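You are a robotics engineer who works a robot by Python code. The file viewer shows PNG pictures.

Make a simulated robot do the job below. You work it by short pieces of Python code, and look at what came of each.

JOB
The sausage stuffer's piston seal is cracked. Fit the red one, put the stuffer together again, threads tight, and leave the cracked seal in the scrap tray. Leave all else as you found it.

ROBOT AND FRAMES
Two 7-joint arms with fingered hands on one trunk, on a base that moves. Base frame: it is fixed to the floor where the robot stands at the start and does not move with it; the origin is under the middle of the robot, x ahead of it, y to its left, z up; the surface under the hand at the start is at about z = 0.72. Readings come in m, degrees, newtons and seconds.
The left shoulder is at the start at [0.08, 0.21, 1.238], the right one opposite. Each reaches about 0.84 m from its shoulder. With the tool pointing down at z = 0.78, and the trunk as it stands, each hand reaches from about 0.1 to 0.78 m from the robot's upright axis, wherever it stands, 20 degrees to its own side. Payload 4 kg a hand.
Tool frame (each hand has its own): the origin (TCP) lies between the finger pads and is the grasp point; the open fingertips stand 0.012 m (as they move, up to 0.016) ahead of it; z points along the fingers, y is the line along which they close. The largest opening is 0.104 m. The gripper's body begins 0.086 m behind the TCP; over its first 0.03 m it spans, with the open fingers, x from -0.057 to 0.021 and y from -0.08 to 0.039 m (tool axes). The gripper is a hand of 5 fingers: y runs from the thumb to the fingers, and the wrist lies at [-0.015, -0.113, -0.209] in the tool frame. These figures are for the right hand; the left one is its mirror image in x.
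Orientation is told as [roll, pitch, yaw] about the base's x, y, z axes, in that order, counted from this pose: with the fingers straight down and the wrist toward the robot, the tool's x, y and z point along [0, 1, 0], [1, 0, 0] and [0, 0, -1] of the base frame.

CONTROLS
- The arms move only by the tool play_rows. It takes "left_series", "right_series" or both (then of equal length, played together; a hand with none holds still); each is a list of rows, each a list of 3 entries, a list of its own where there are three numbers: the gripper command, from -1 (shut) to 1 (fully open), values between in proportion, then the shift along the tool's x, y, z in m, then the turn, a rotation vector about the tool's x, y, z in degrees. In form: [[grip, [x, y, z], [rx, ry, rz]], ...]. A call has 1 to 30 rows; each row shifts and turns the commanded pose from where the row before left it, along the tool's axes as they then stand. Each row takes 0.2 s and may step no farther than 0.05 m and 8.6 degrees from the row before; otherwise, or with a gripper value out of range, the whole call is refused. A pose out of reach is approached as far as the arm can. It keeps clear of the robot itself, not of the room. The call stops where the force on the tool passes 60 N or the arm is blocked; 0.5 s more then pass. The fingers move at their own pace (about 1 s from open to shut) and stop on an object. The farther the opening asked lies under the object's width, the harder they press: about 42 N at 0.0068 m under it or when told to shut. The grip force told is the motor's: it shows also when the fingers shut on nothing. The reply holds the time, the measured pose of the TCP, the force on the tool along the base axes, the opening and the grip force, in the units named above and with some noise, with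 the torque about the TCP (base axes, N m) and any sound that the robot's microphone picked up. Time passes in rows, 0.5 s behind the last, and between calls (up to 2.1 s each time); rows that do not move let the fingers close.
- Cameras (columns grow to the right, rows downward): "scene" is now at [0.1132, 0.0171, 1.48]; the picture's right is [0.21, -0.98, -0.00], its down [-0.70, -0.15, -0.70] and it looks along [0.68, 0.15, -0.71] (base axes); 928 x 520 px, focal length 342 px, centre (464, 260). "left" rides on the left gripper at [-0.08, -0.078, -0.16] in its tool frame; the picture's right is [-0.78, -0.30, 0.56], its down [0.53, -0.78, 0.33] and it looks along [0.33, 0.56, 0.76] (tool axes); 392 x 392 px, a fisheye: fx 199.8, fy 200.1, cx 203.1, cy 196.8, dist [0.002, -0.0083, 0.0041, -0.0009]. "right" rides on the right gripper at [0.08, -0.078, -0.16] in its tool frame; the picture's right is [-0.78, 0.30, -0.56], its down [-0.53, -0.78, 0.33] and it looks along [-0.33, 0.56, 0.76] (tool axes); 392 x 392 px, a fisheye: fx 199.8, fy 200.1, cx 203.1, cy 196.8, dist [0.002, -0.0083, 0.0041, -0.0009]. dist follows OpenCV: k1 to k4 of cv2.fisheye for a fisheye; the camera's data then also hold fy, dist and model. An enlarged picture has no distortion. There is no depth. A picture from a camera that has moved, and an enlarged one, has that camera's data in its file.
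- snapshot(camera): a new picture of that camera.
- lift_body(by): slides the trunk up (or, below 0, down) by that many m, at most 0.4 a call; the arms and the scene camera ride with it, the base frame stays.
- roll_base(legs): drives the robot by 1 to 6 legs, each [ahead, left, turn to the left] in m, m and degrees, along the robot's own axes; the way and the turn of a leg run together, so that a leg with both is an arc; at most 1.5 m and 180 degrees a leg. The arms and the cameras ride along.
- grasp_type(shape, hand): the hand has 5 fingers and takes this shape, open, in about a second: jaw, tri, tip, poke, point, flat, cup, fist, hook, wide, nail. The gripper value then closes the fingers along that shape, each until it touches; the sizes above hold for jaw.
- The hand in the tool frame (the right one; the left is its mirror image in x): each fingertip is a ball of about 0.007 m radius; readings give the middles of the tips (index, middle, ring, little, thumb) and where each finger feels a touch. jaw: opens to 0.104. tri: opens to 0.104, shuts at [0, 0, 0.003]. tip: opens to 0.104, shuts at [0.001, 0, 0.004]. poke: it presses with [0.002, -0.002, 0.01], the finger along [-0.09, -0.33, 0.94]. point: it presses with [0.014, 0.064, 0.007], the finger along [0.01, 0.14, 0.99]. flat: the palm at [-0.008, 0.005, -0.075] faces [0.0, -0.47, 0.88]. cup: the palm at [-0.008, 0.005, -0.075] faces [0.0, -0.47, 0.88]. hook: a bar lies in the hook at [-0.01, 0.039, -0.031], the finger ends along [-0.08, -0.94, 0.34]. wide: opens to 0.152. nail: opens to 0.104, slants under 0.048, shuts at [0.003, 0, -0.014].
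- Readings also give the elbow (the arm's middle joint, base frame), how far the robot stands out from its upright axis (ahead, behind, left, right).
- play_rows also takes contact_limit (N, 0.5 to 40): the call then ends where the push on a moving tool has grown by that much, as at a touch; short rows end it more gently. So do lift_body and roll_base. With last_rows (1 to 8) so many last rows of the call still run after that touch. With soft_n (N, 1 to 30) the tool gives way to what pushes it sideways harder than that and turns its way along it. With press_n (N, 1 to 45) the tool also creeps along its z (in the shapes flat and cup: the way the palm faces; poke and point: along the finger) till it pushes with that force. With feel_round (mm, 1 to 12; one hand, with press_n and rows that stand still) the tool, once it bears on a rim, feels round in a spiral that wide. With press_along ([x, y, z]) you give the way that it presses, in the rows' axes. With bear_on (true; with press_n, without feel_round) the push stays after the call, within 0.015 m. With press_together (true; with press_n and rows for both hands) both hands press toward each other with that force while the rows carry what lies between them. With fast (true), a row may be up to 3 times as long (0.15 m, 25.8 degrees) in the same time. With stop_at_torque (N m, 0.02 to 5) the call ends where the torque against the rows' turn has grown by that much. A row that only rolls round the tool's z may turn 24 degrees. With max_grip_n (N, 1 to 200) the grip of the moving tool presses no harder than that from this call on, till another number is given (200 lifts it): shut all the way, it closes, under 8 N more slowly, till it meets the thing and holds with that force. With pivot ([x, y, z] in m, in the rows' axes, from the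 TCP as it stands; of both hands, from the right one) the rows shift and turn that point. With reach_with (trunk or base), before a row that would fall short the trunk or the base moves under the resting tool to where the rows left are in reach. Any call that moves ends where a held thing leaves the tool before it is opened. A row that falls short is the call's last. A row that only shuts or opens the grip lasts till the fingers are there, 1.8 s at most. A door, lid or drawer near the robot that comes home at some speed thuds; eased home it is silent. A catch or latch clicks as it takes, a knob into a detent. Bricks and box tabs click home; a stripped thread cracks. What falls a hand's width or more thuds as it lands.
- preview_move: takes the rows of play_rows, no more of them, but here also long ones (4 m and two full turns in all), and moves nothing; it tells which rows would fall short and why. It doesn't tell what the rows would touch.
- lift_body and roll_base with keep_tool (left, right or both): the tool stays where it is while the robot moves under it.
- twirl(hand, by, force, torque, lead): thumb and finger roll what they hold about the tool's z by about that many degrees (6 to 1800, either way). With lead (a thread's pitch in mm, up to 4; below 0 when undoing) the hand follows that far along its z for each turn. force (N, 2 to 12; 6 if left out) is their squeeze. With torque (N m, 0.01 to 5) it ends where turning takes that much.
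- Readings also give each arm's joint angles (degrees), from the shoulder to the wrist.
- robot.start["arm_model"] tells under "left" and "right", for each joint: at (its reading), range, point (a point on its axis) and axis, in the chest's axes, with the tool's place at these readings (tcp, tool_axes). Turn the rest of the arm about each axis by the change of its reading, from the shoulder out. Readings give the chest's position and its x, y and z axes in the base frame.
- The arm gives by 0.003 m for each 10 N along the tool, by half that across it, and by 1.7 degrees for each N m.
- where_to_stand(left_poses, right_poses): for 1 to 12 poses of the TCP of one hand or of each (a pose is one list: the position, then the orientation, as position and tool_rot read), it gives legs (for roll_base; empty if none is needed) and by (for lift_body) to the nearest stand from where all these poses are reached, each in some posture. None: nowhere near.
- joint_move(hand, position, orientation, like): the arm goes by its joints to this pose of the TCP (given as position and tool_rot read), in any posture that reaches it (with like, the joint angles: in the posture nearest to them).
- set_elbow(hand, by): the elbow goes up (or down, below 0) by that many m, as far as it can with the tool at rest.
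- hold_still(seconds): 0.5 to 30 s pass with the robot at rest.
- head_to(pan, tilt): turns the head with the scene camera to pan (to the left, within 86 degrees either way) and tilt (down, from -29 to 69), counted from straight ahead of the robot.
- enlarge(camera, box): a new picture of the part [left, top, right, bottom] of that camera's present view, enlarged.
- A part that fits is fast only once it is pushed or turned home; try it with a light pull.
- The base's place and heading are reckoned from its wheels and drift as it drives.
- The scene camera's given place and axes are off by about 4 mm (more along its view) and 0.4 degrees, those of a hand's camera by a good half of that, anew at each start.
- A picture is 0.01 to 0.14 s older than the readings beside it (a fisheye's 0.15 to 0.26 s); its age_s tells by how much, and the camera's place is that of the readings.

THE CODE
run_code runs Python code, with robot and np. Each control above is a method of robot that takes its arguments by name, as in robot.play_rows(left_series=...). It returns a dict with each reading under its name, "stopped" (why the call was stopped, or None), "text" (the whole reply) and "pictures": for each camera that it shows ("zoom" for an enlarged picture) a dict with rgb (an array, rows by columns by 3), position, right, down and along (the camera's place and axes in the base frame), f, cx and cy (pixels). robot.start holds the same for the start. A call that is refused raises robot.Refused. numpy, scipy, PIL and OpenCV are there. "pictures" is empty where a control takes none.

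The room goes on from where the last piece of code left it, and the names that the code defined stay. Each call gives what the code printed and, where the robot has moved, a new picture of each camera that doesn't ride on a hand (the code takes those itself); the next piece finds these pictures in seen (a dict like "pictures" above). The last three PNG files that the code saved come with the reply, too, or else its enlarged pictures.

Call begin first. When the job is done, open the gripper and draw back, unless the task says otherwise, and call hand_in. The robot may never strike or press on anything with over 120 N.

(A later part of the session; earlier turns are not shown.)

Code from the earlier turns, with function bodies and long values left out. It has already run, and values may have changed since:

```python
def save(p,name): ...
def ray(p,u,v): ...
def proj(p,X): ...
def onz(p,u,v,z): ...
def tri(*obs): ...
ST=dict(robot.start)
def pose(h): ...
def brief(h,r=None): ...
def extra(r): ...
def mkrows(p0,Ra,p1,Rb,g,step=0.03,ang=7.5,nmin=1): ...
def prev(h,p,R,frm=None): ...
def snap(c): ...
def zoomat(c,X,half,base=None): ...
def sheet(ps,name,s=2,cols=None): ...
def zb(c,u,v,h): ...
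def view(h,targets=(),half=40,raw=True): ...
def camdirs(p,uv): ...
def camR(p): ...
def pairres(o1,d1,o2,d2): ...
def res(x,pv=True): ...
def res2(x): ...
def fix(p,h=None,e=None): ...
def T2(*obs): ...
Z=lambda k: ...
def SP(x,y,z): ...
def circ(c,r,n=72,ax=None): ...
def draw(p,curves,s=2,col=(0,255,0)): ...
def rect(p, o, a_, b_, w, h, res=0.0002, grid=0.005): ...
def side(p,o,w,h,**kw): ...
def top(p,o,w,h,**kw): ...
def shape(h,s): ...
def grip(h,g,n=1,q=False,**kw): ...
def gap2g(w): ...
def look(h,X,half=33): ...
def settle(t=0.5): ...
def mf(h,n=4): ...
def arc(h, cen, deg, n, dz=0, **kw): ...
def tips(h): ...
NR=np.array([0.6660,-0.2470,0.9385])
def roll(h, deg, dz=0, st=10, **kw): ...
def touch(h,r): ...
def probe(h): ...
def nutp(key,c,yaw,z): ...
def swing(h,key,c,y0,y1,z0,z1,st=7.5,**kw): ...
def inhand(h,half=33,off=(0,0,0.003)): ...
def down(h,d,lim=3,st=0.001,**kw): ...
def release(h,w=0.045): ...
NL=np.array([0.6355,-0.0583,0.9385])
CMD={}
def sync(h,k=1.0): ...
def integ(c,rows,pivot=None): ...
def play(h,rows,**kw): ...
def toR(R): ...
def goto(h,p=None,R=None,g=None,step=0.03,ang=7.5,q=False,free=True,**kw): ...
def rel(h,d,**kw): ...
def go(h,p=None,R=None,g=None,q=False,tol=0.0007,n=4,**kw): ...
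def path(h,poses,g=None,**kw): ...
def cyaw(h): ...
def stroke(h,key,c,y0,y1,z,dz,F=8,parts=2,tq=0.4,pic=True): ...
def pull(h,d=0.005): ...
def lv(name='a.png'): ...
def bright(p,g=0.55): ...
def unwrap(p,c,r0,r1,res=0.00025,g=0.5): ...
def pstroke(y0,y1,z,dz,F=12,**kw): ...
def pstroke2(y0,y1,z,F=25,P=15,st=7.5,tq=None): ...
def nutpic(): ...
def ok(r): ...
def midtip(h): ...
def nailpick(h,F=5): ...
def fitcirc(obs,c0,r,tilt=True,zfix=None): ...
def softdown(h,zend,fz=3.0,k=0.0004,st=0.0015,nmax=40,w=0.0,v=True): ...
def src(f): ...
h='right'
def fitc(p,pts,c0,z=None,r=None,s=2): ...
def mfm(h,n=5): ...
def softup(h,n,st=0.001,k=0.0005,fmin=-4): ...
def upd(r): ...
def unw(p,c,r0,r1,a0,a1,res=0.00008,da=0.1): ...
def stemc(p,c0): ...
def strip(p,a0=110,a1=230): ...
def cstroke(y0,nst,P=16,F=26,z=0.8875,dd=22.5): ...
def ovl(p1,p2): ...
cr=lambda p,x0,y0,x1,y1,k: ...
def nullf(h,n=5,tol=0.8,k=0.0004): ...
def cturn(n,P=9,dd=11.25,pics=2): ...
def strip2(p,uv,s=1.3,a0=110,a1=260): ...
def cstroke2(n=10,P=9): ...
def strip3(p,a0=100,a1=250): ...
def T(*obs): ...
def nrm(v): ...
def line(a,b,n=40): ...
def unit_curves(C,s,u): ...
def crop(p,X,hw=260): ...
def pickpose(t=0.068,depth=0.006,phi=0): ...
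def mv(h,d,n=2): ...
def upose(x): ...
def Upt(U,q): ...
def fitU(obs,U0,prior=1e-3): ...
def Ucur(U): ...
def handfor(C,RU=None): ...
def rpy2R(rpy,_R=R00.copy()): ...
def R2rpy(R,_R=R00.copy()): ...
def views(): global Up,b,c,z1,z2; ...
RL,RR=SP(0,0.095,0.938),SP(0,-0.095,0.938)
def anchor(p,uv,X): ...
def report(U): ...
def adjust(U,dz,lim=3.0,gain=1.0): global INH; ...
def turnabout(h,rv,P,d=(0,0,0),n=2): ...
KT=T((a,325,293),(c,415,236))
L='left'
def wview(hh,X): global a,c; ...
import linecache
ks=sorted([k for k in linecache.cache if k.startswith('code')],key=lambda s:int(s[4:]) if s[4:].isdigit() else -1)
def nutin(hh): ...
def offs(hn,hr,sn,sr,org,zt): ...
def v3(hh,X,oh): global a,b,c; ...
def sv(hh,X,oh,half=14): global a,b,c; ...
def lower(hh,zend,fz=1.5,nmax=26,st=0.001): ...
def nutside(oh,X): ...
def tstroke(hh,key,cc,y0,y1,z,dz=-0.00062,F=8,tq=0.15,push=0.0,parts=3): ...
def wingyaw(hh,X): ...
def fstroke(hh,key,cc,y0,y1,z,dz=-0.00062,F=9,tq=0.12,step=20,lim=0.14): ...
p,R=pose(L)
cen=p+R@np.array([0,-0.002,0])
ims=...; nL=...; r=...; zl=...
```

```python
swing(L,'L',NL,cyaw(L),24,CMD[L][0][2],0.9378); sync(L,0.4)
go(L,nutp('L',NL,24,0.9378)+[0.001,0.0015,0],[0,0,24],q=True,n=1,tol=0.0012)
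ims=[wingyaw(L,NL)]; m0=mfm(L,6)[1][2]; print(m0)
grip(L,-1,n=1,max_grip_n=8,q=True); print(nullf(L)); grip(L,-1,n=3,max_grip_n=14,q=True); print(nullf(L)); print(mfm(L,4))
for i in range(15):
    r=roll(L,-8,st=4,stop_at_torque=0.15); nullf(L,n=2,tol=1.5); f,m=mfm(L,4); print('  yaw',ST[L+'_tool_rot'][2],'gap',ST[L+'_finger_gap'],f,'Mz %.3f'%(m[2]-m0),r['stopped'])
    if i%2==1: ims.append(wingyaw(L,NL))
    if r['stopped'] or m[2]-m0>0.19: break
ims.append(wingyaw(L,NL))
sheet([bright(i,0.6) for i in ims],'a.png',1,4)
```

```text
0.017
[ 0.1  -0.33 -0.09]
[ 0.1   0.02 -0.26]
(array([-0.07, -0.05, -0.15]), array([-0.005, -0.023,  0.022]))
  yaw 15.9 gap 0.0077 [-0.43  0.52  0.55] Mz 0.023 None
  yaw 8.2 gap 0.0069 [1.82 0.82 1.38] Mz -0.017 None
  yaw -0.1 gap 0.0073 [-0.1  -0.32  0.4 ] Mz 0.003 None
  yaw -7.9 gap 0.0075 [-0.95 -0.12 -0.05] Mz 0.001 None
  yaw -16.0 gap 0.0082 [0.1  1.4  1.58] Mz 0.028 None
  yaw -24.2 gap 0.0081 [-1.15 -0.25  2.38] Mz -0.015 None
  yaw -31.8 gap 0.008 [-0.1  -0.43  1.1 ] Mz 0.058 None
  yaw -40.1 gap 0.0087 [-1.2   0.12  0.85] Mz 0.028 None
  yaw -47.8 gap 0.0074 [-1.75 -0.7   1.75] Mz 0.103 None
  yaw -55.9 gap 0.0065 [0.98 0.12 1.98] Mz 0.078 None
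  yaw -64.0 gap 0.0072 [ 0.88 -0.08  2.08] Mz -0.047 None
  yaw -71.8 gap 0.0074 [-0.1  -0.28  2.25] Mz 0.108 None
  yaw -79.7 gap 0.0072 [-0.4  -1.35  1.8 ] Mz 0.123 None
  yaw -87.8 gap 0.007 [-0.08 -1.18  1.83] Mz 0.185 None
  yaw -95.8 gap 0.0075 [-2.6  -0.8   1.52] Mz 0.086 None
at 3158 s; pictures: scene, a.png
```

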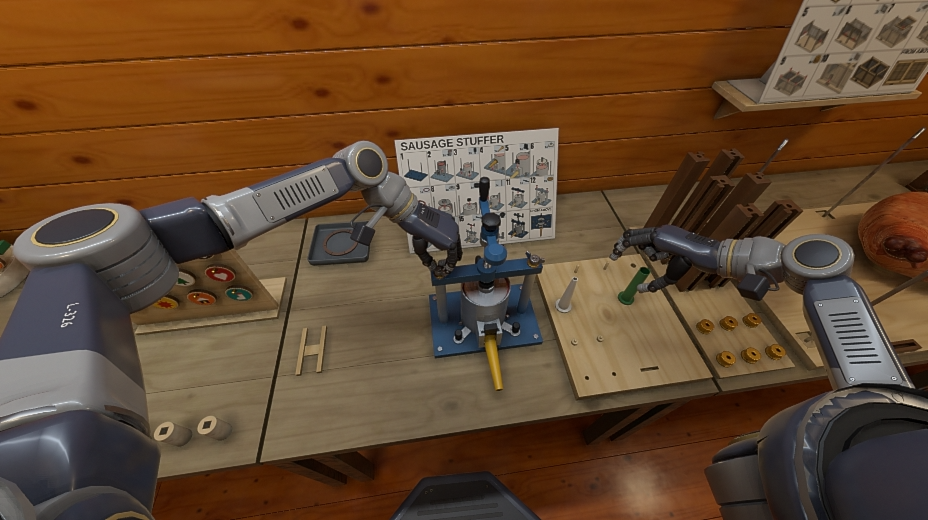

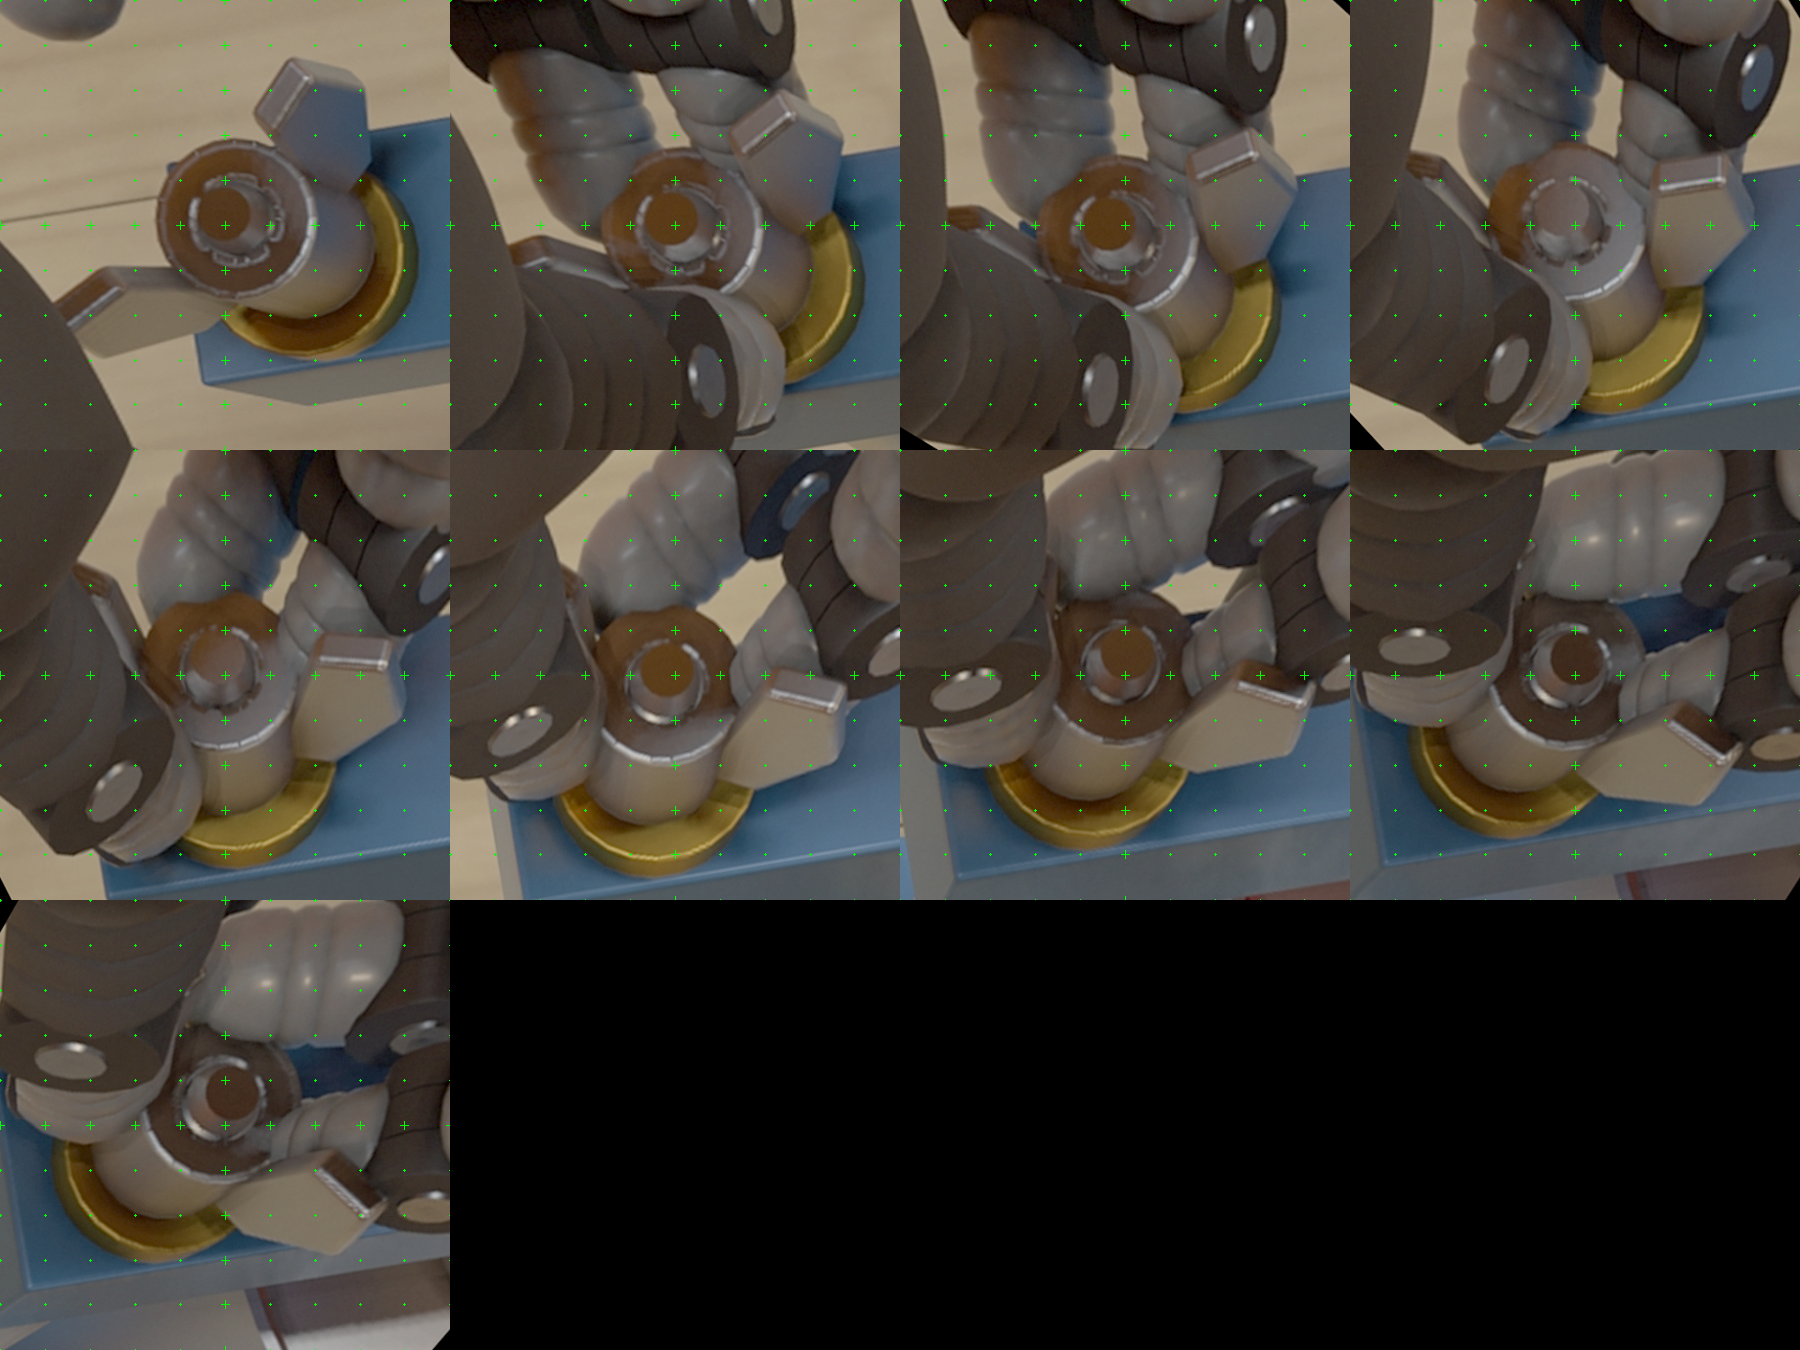

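```python
grip(L,gap2g(0.058),q=True); sync(L,0.5)
swing(L,'L',NL,cyaw(L),-50,0.9378,0.9378,contact_limit=4)
go(L,nutp('L',NL,-50,0.9378)+[0.0005,0.0005,0],[0,0,-50],q=True,n=1,tol=0.0012)
ims=[wingyaw(L,NL)]; m0=mfm(L,8)[1][2]; print(m0)
grip(L,-1,n=1,max_grip_n=8,q=True); print(nullf(L)); grip(L,-1,n=3,max_grip_n=18,q=True); print(nullf(L)); print(mfm(L,4))
for i in range(12):
    r=roll(L,4,st=4,stop_at_torque=0.4); m1=r['left_moment'][2]; f,m=mfm(L,3); print('  yaw',ST[L+'_tool_rot'][2],'gap',ST[L+'_finger_gap'],f,'Mz %.3f %.3f'%(m1-m0,m[2]-m0),r['stopped'])
    if i%2==1: ims.append(wingyaw(L,NL))
sheet([bright(i,0.6) for i in ims],'a.png',1,4)
```

```text
-0.004
[ 0.08 -0.24 -0.21]
[-0.23  0.53 -0.32]
(array([-0.72,  0.22, -0.08]), array([-0.035, -0.032, -0.005]))
  yaw -46.4 gap 0.0098 [-0.87  0.47  0.67] Mz 0.034 -0.003 None
  yaw -42.1 gap 0.0096 [-1.1   1.87  1.37] Mz -0.026 -0.013 None
  yaw -38.4 gap 0.0087 [-2.23 -1.    1.73] Mz -0.046 -0.019 None
  yaw -34.1 gap 0.0084 [-0.57 -2.23  0.97] Mz -0.056 -0.076 None
  yaw -30.1 gap 0.0084 [-1.1  -3.3   2.13] Mz -0.106 -0.099 None
  yaw -26.6 gap 0.0094 [-3.07 -3.87  0.63] Mz -0.136 -0.133 None
  yaw -22.6 gap 0.0094 [-1.77 -3.47  2.13] Mz -0.126 -0.143 None
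  yaw -18.4 gap 0.0095 [-0.13 -3.23  1.43] Mz -0.116 -0.106 None
  yaw -14.5 gap 0.0092 [-2.8 -3.3  1.6] Mz -0.106 -0.106 None
  yaw -10.8 gap 0.0091 [-2.17 -4.67  1.63] Mz -0.136 -0.136 None
  yaw -6.6 gap 0.0092 [-1.67 -4.23  1.2 ] Mz -0.116 -0.086 None
  yaw -2.5 gap 0.0092 [ 0.43 -5.63  0.87] Mz -0.116 -0.079 None
at 3190 s; pictures: scene, a.png
```

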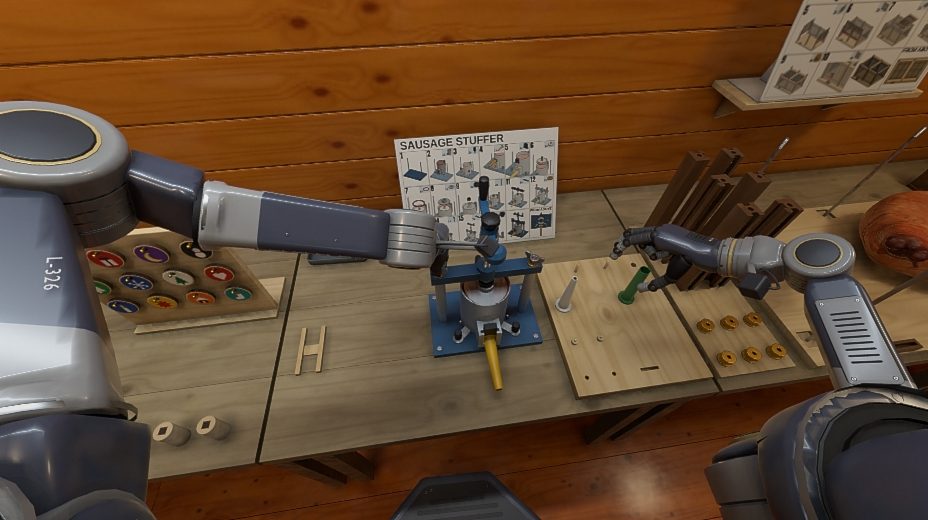

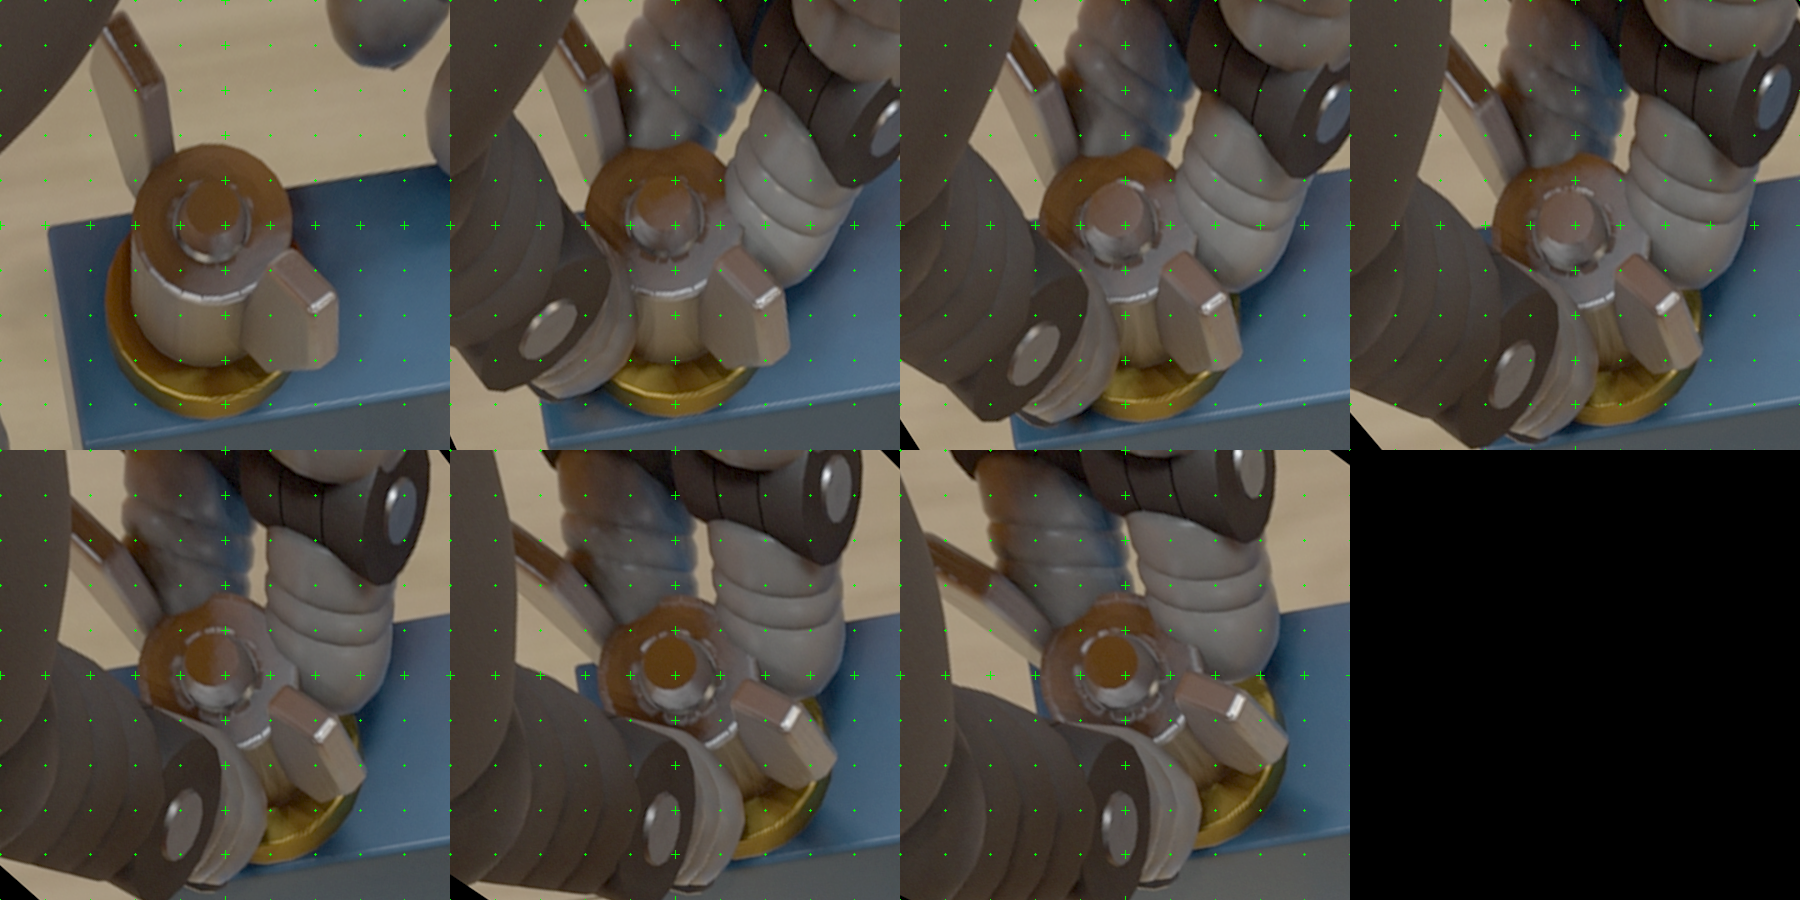

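```python
grip(L,gap2g(0.058),q=True); sync(L,0.5)
swing(L,'L',NL,cyaw(L),-45,0.9378,0.9378,contact_limit=4)
go(L,nutp('L',NL,-45,0.9378)+[0.0005,0.0005,0],[0,0,-45],q=True,n=1,tol=0.0012)
ims=[wingyaw(L,NL)]; m0=mfm(L,8)[1][2]; print(m0)
grip(L,-1,n=1,max_grip_n=8,q=True); print(nullf(L)); grip(L,-1,n=3,max_grip_n=16,q=True); print(nullf(L)); print(mfm(L,4))
for i in range(13):
    r=roll(L,-5,st=2.5,stop_at_torque=0.15); m1=r['left_moment'][2]; f,m=mfm(L,3); print('  yaw',ST[L+'_tool_rot'][2],'gap',ST[L+'_finger_gap'],f,'Mz %.3f %.3f'%(m1-m0,m[2]-m0),r['stopped'])
    if i%2==1: ims.append(wingyaw(L,NL))
    if r['stopped'] or m[2]-m0>0.2: break
    if np.linalg.norm(f[:2])>3.5: nullf(L,n=1,tol=3)
grip(L,gap2g(0.058),q=True); ims.append(wingyaw(L,NL))
sheet([bright(i,0.6) for i in ims],'a.png',1,4)
```

```text
0.004
[-0.61 -0.24  0.01]
[2.38 0.65 0.25]
(array([ 0.35, -0.13,  0.02]), array([-0.012, -0.035,  0.02 ]))
  yaw -50.0 gap 0.007 [-0.83  1.97  1.13] Mz 0.086 0.056 None
  yaw -54.8 gap 0.0083 [-0.9  -2.53  1.47] Mz 0.076 0.086 None
  yaw -59.7 gap 0.0081 [-1.53 -1.43  2.93] Mz 0.136 0.116 None
  yaw -64.7 gap 0.0073 [-3.2  -1.57  1.5 ] Mz 0.146 0.123 None
  yaw -70.2 gap 0.0079 [ 2.87 -1.17  1.77] Mz 0.106 0.026 None
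  yaw -74.8 gap 0.0073 [ 4.23 -0.87  1.8 ] Mz 0.026 0.026 None
  yaw -79.9 gap 0.007 [ 3.2  -0.67  1.37] Mz 0.076 0.036 None
  yaw -84.8 gap 0.0062 [ 6.8  -1.37  0.93] Mz 0.106 0.136 None
  yaw -89.8 gap 0.0078 [2.03 0.93 1.97] Mz 0.036 0.039 None
  yaw -94.7 gap 0.0058 [2.8  0.93 1.8 ] Mz 0.156 0.216 None
at 3235 s; pictures: scene, a.png
```

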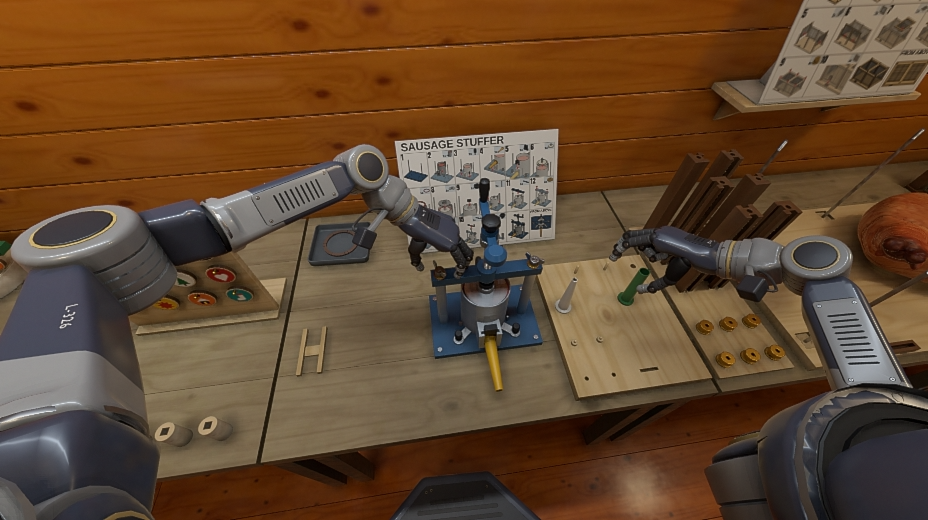

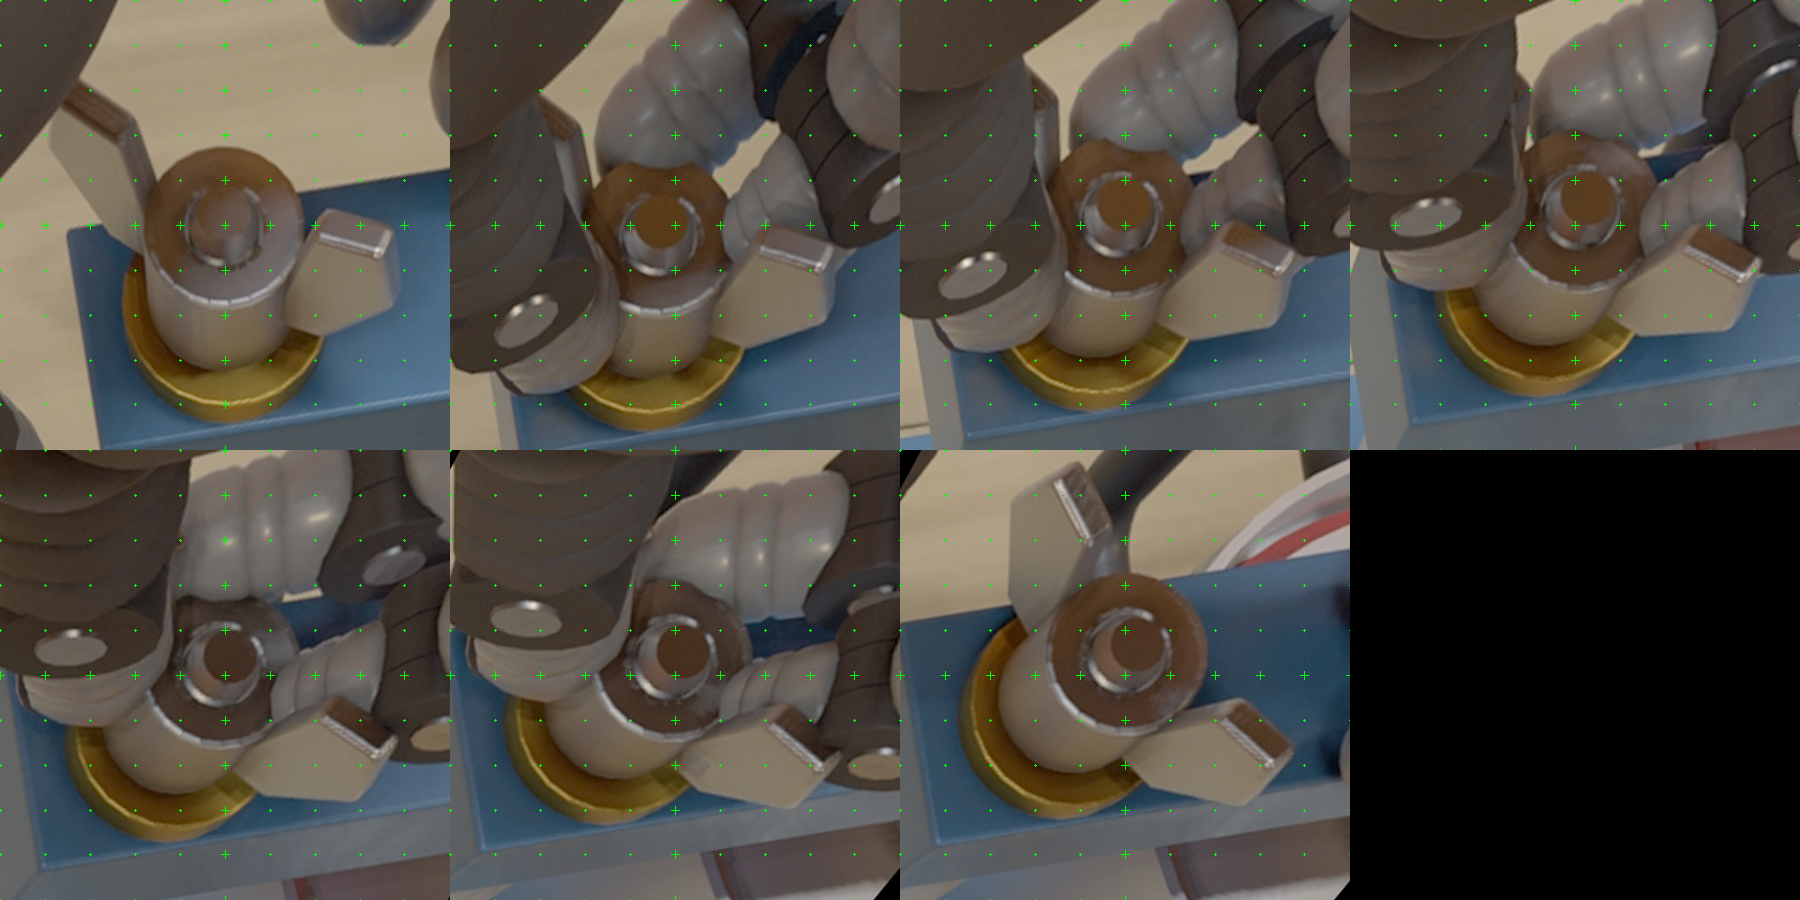

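```python
sync(L,0.5)
swing(L,'L',NL,cyaw(L),-66,0.9378,0.9378,contact_limit=4)
go(L,nutp('L',NL,-66,0.9378)+[0.0005,0.0,0],[0,0,-66],q=True,n=1,tol=0.0012)
ims=[]; m0=mfm(L,8)[1][2]; print(m0)
grip(L,-1,n=1,max_grip_n=8,q=True); print(nullf(L)); grip(L,-1,n=3,max_grip_n=18,q=True); print(nullf(L))
for i in range(8):
    r=roll(L,-5,st=2.5,stop_at_torque=0.15); m1=r['left_moment'][2]; f,m=mfm(L,2); print('  yaw',ST[L+'_tool_rot'][2],'gap',ST[L+'_finger_gap'],f,'Mz %.3f %.3f'%(m1-m0,m[2]-m0),r['stopped'])
    if i%2==1: ims.append(wingyaw(L,NL))
    if r['stopped'] or (2*m[2]+m1)/3-m0>0.215: break
grip(L,gap2g(0.058),q=True); ims.append(wingyaw(L,NL)); ims.append(nutside(h,RL))
sheet([bright(i,0.6) for i in ims],'a.png',1,4)
```

```text
-0.002
[-0.19  0.17 -0.18]
[ 0.14  0.68 -0.09]
  yaw -71.0 gap 0.0087 [1.9  2.75 0.65] Mz 0.012 -0.018 None
  yaw -76.0 gap 0.0087 [ 1.7   2.3  -0.35] Mz 0.032 0.032 None
  yaw -80.6 gap 0.0093 [0.3  1.5  0.05] Mz 0.062 0.072 None
  yaw -85.5 gap 0.0088 [ 1.    1.95 -1.1 ] Mz 0.102 0.117 None
  yaw -90.7 gap 0.0092 [ 3.05  2.05 -0.55] Mz 0.132 0.117 None
  yaw -95.2 gap 0.0084 [4.6 1.7 0.3] Mz 0.182 0.187 None
  yaw -100.3 gap 0.0082 [ 7.1  -0.5  -0.05] Mz 0.212 0.242 None
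at 3260 s; pictures: scene, a.png
```

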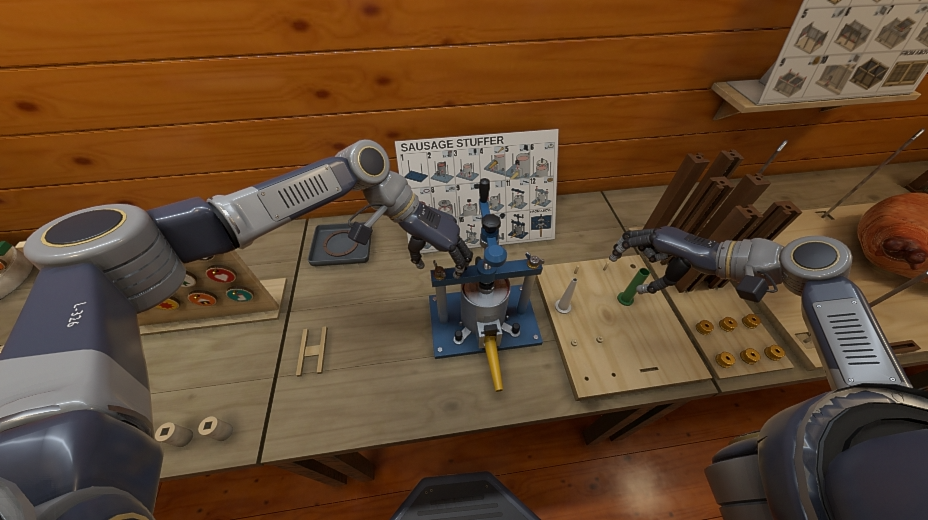

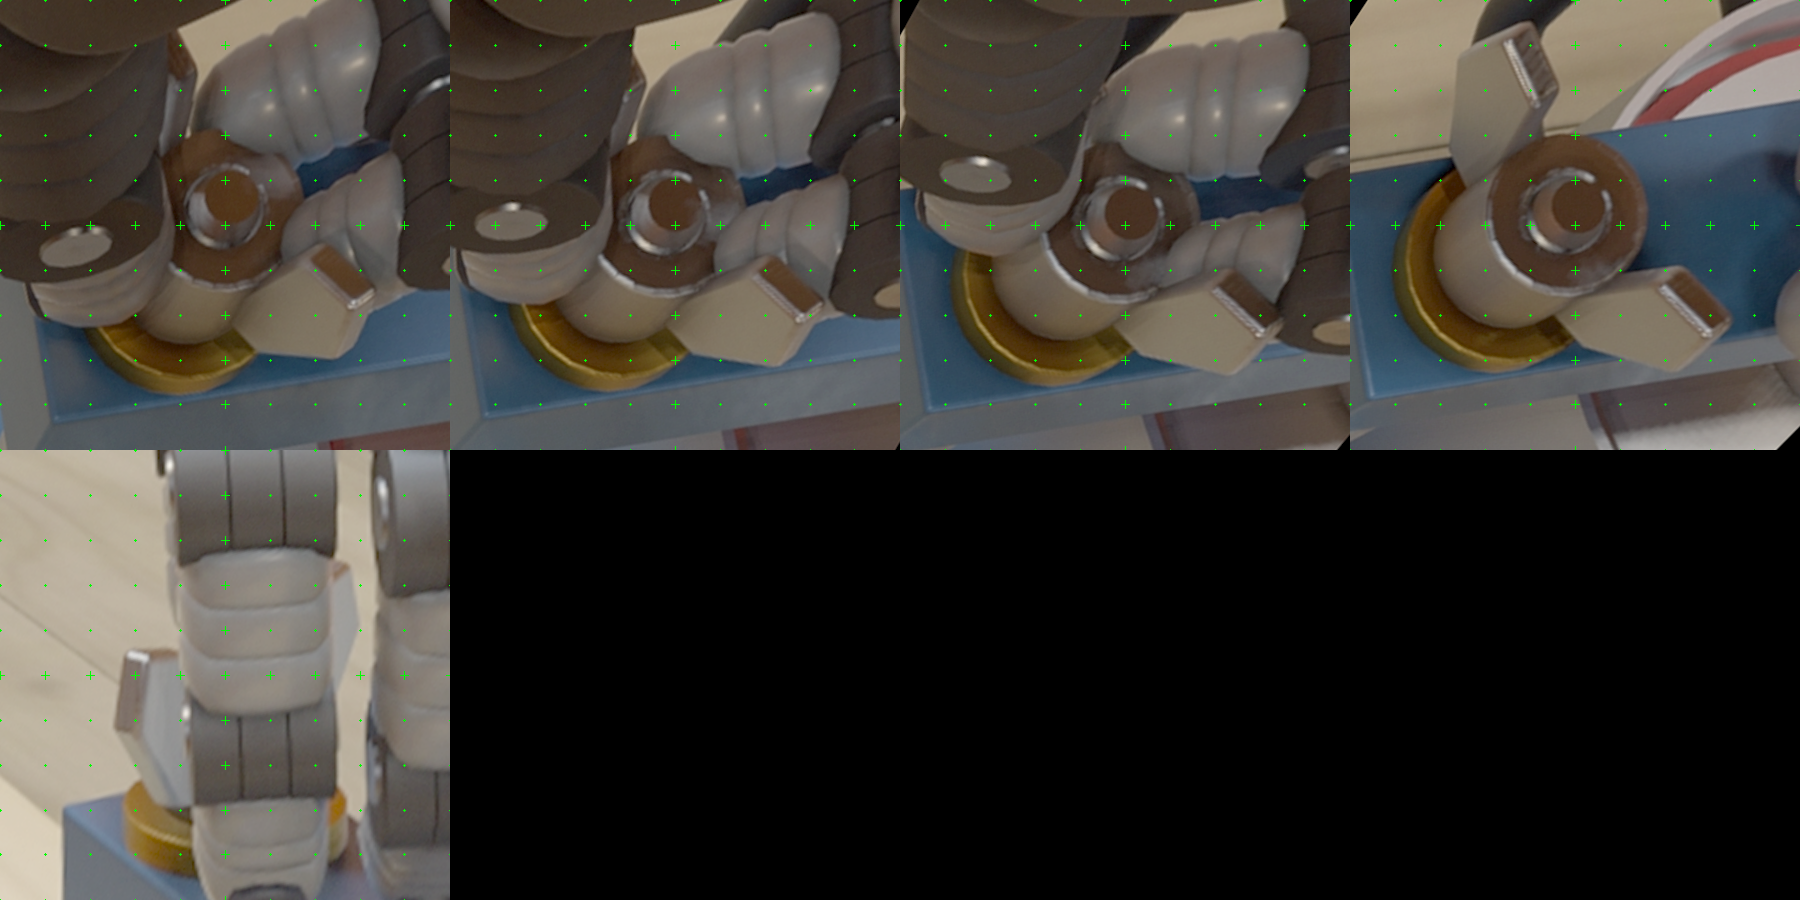

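```python
sync(L); ok(goto(L,pose(L)[0]+[0,0,0.05],step=0.008,contact_limit=4,q=True))
ok(goto(L,[0.61,0.04,1.0],[0,0,-60],q=True,step=0.015))
ok(goto(L,[0.56,0.10,0.95],[-20,-20,-20],q=True,step=0.015)); print(ST['left_elbow'],ST['left_joint angles'])
sync(h); ok(goto(h,[0.665,-0.31,1.0],[0,0,70],q=True,step=0.015))
grip(h,gap2g(0.058),q=True)
ok(goto(h,nutp('R',NR,137,0.98),[0,0,137],q=True,step=0.012,ang=6,contact_limit=5))
go(h,nutp('R',NR,137,0.9378)+[-0.001,0.0005,0],[0,0,137],q=True,n=1,tol=0.0012,step=0.006,contact_limit=4); print(ST['right_elbow'],ST['right_joint angles'])
ims=[wingyaw(h,NR)]; m0=mfm(h,8)[1][2]; print(m0)
grip(h,-1,n=1,max_grip_n=8,q=True); print(nullf(h)); grip(h,-1,n=3,max_grip_n=18,q=True); print(nullf(h))
for i in range(9):
    r=roll(h,-5,st=2.5,stop_at_torque=0.15); m1=r['right_moment'][2]; f,m=mfm(h,2); print('  yaw',ST[h+'_tool_rot'][2],'gap',ST[h+'_finger_gap'],f,'Mz %.3f %.3f'%(m1-m0,m[2]-m0),r['stopped'])
    if i%2==1: ims.append(wingyaw(h,NR))
    if r['stopped'] or (2*m[2]+m1)/3-m0>0.215: break
grip(h,gap2g(0.058),q=True); ims.append(wingyaw(h,NR))
sheet([bright(i,0.6) for i in ims],'a.png',1,4)
```

```text
[0.1853, 0.3983, 1.1774] [81.3, 78.2, -114.1, 110.7, 103.4, -15.5, -16.1]
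[0.4887, -0.4521, 1.1514] [30.0, 76.4, -80.0, 48.9, 107.3, -102.2, -109.8]
0.014
[-0.34 -0.19  0.36]
[-0.77  0.82 -0.09]
  yaw 132.4 gap 0.0089 [-0.15 -1.7   0.6 ] Mz 0.036 0.051 None
  yaw 127.5 gap 0.0073 [-1.85 -1.35  0.45] Mz 0.106 0.091 None
  yaw 122.7 gap 0.0077 [-1.9 -2.2  1.4] Mz 0.106 0.151 None
  yaw 118.0 gap 0.0075 [-4.1 -1.8  1.8] Mz 0.216 0.166 None
  yaw 112.6 gap 0.0074 [-3.1  -3.25  0.6 ] Mz 0.206 0.161 None
  yaw 107.7 gap 0.0075 [-3.25 -2.75  0.3 ] Mz 0.146 0.176 None
  yaw 102.9 gap 0.0074 [-3.7  -2.15 -0.05] Mz 0.246 0.236 None
at 3300 s; pictures: scene, a.png
```

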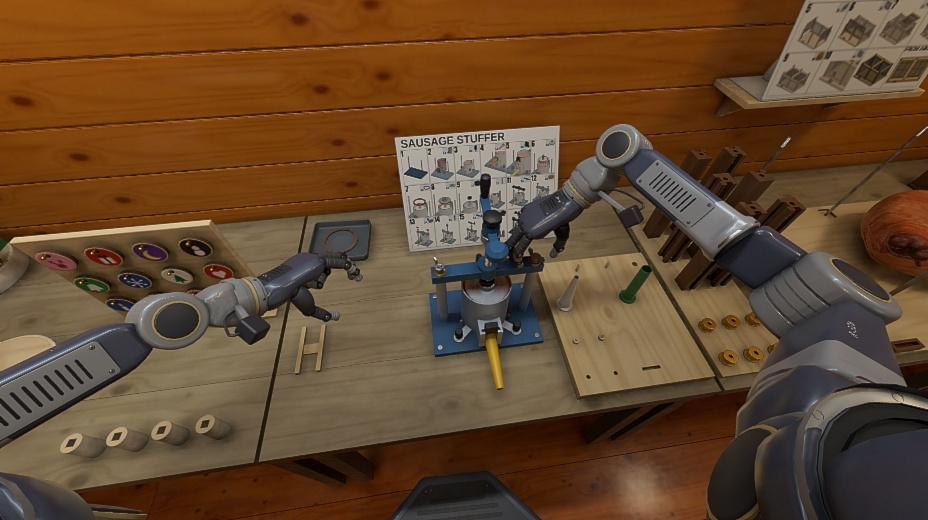

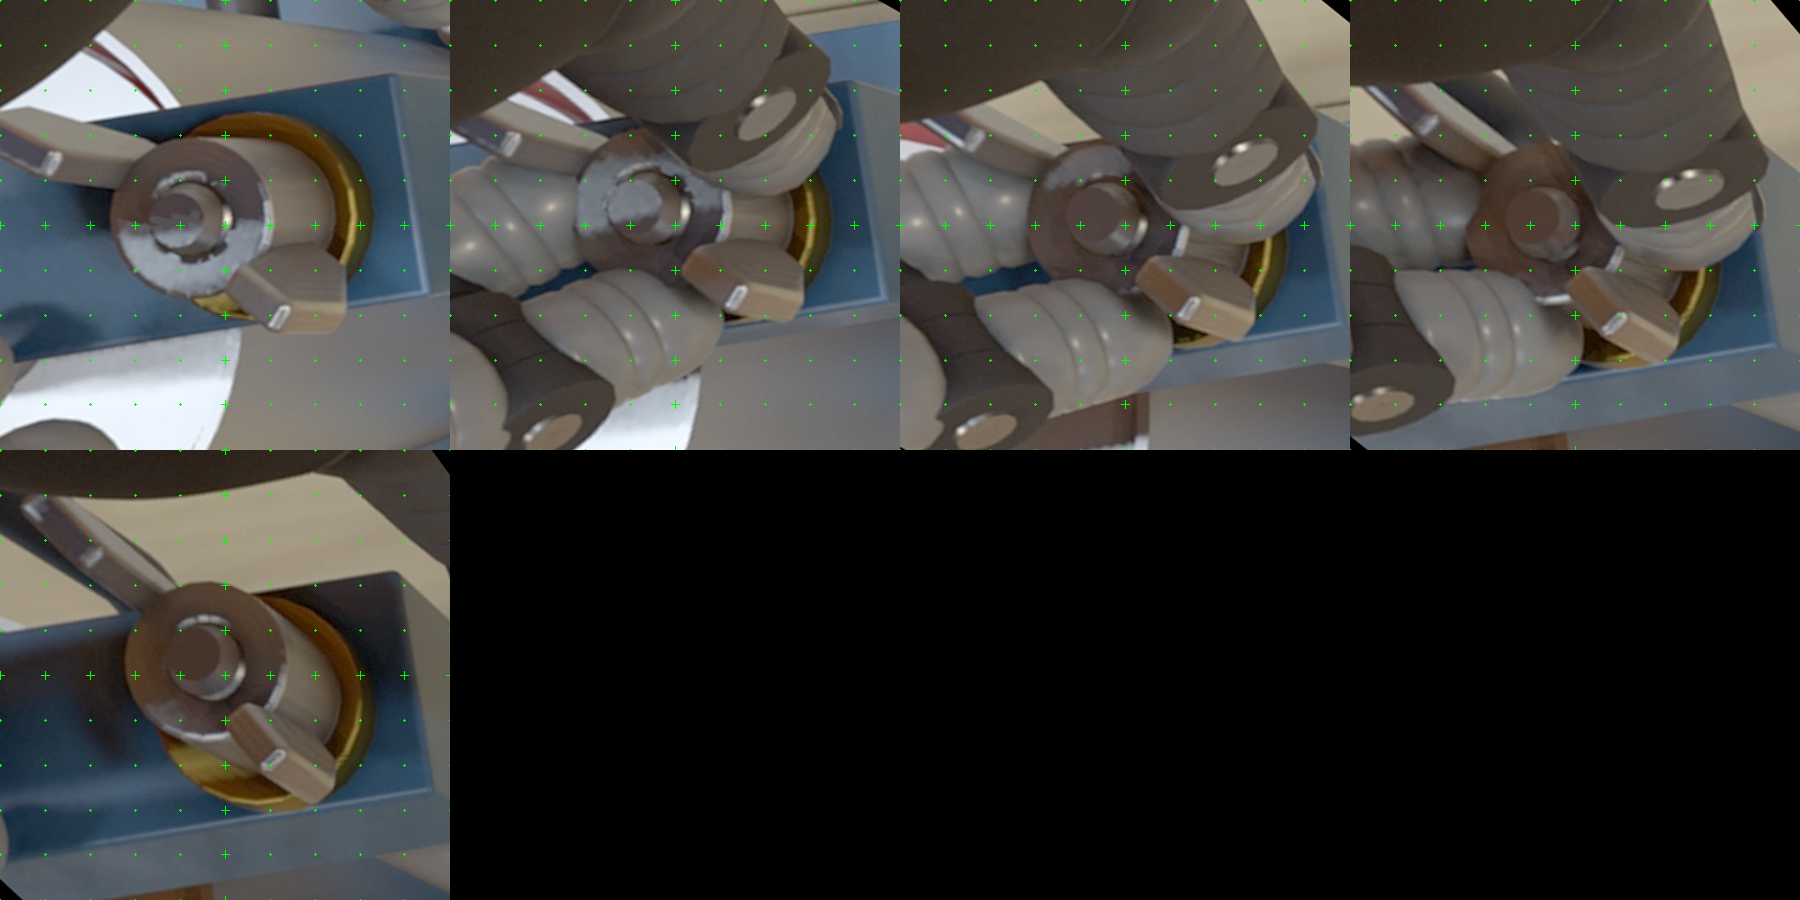

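```python
sync(h); ok(goto(h,pose(h)[0]+[0,0,0.05],step=0.008,contact_limit=4,q=True))
ok(goto(h,[0.665,-0.33,1.0],[0,0,60],q=True,step=0.015))
ok(goto(h,[0.62,-0.41,0.96],[18,-20,35],q=True,step=0.015)); settle()
Xs=np.array([KT[0],KT[1],0.885])
a=look(h,Xs,22); b=look(L,Xs,22); sc=fix(snap('scene'),'scene'); c=fix(zoomat('scene',Xs,43,sc),'scene')
sheet([side(bright(p_,0.7),Xs,0.09,0.09,res=0.09/600) for p_ in (b,c,a)],'a.png',1)
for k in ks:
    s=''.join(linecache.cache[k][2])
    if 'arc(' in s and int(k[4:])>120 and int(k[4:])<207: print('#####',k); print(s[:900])
```

```text
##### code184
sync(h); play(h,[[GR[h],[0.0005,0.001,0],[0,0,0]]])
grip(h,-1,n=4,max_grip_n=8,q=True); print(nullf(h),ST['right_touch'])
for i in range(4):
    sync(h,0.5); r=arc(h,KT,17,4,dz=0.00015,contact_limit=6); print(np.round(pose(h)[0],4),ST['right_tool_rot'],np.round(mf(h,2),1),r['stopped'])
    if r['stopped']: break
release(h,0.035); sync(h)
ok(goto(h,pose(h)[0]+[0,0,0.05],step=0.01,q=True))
at 3306 s; pictures: scene, a.png
```

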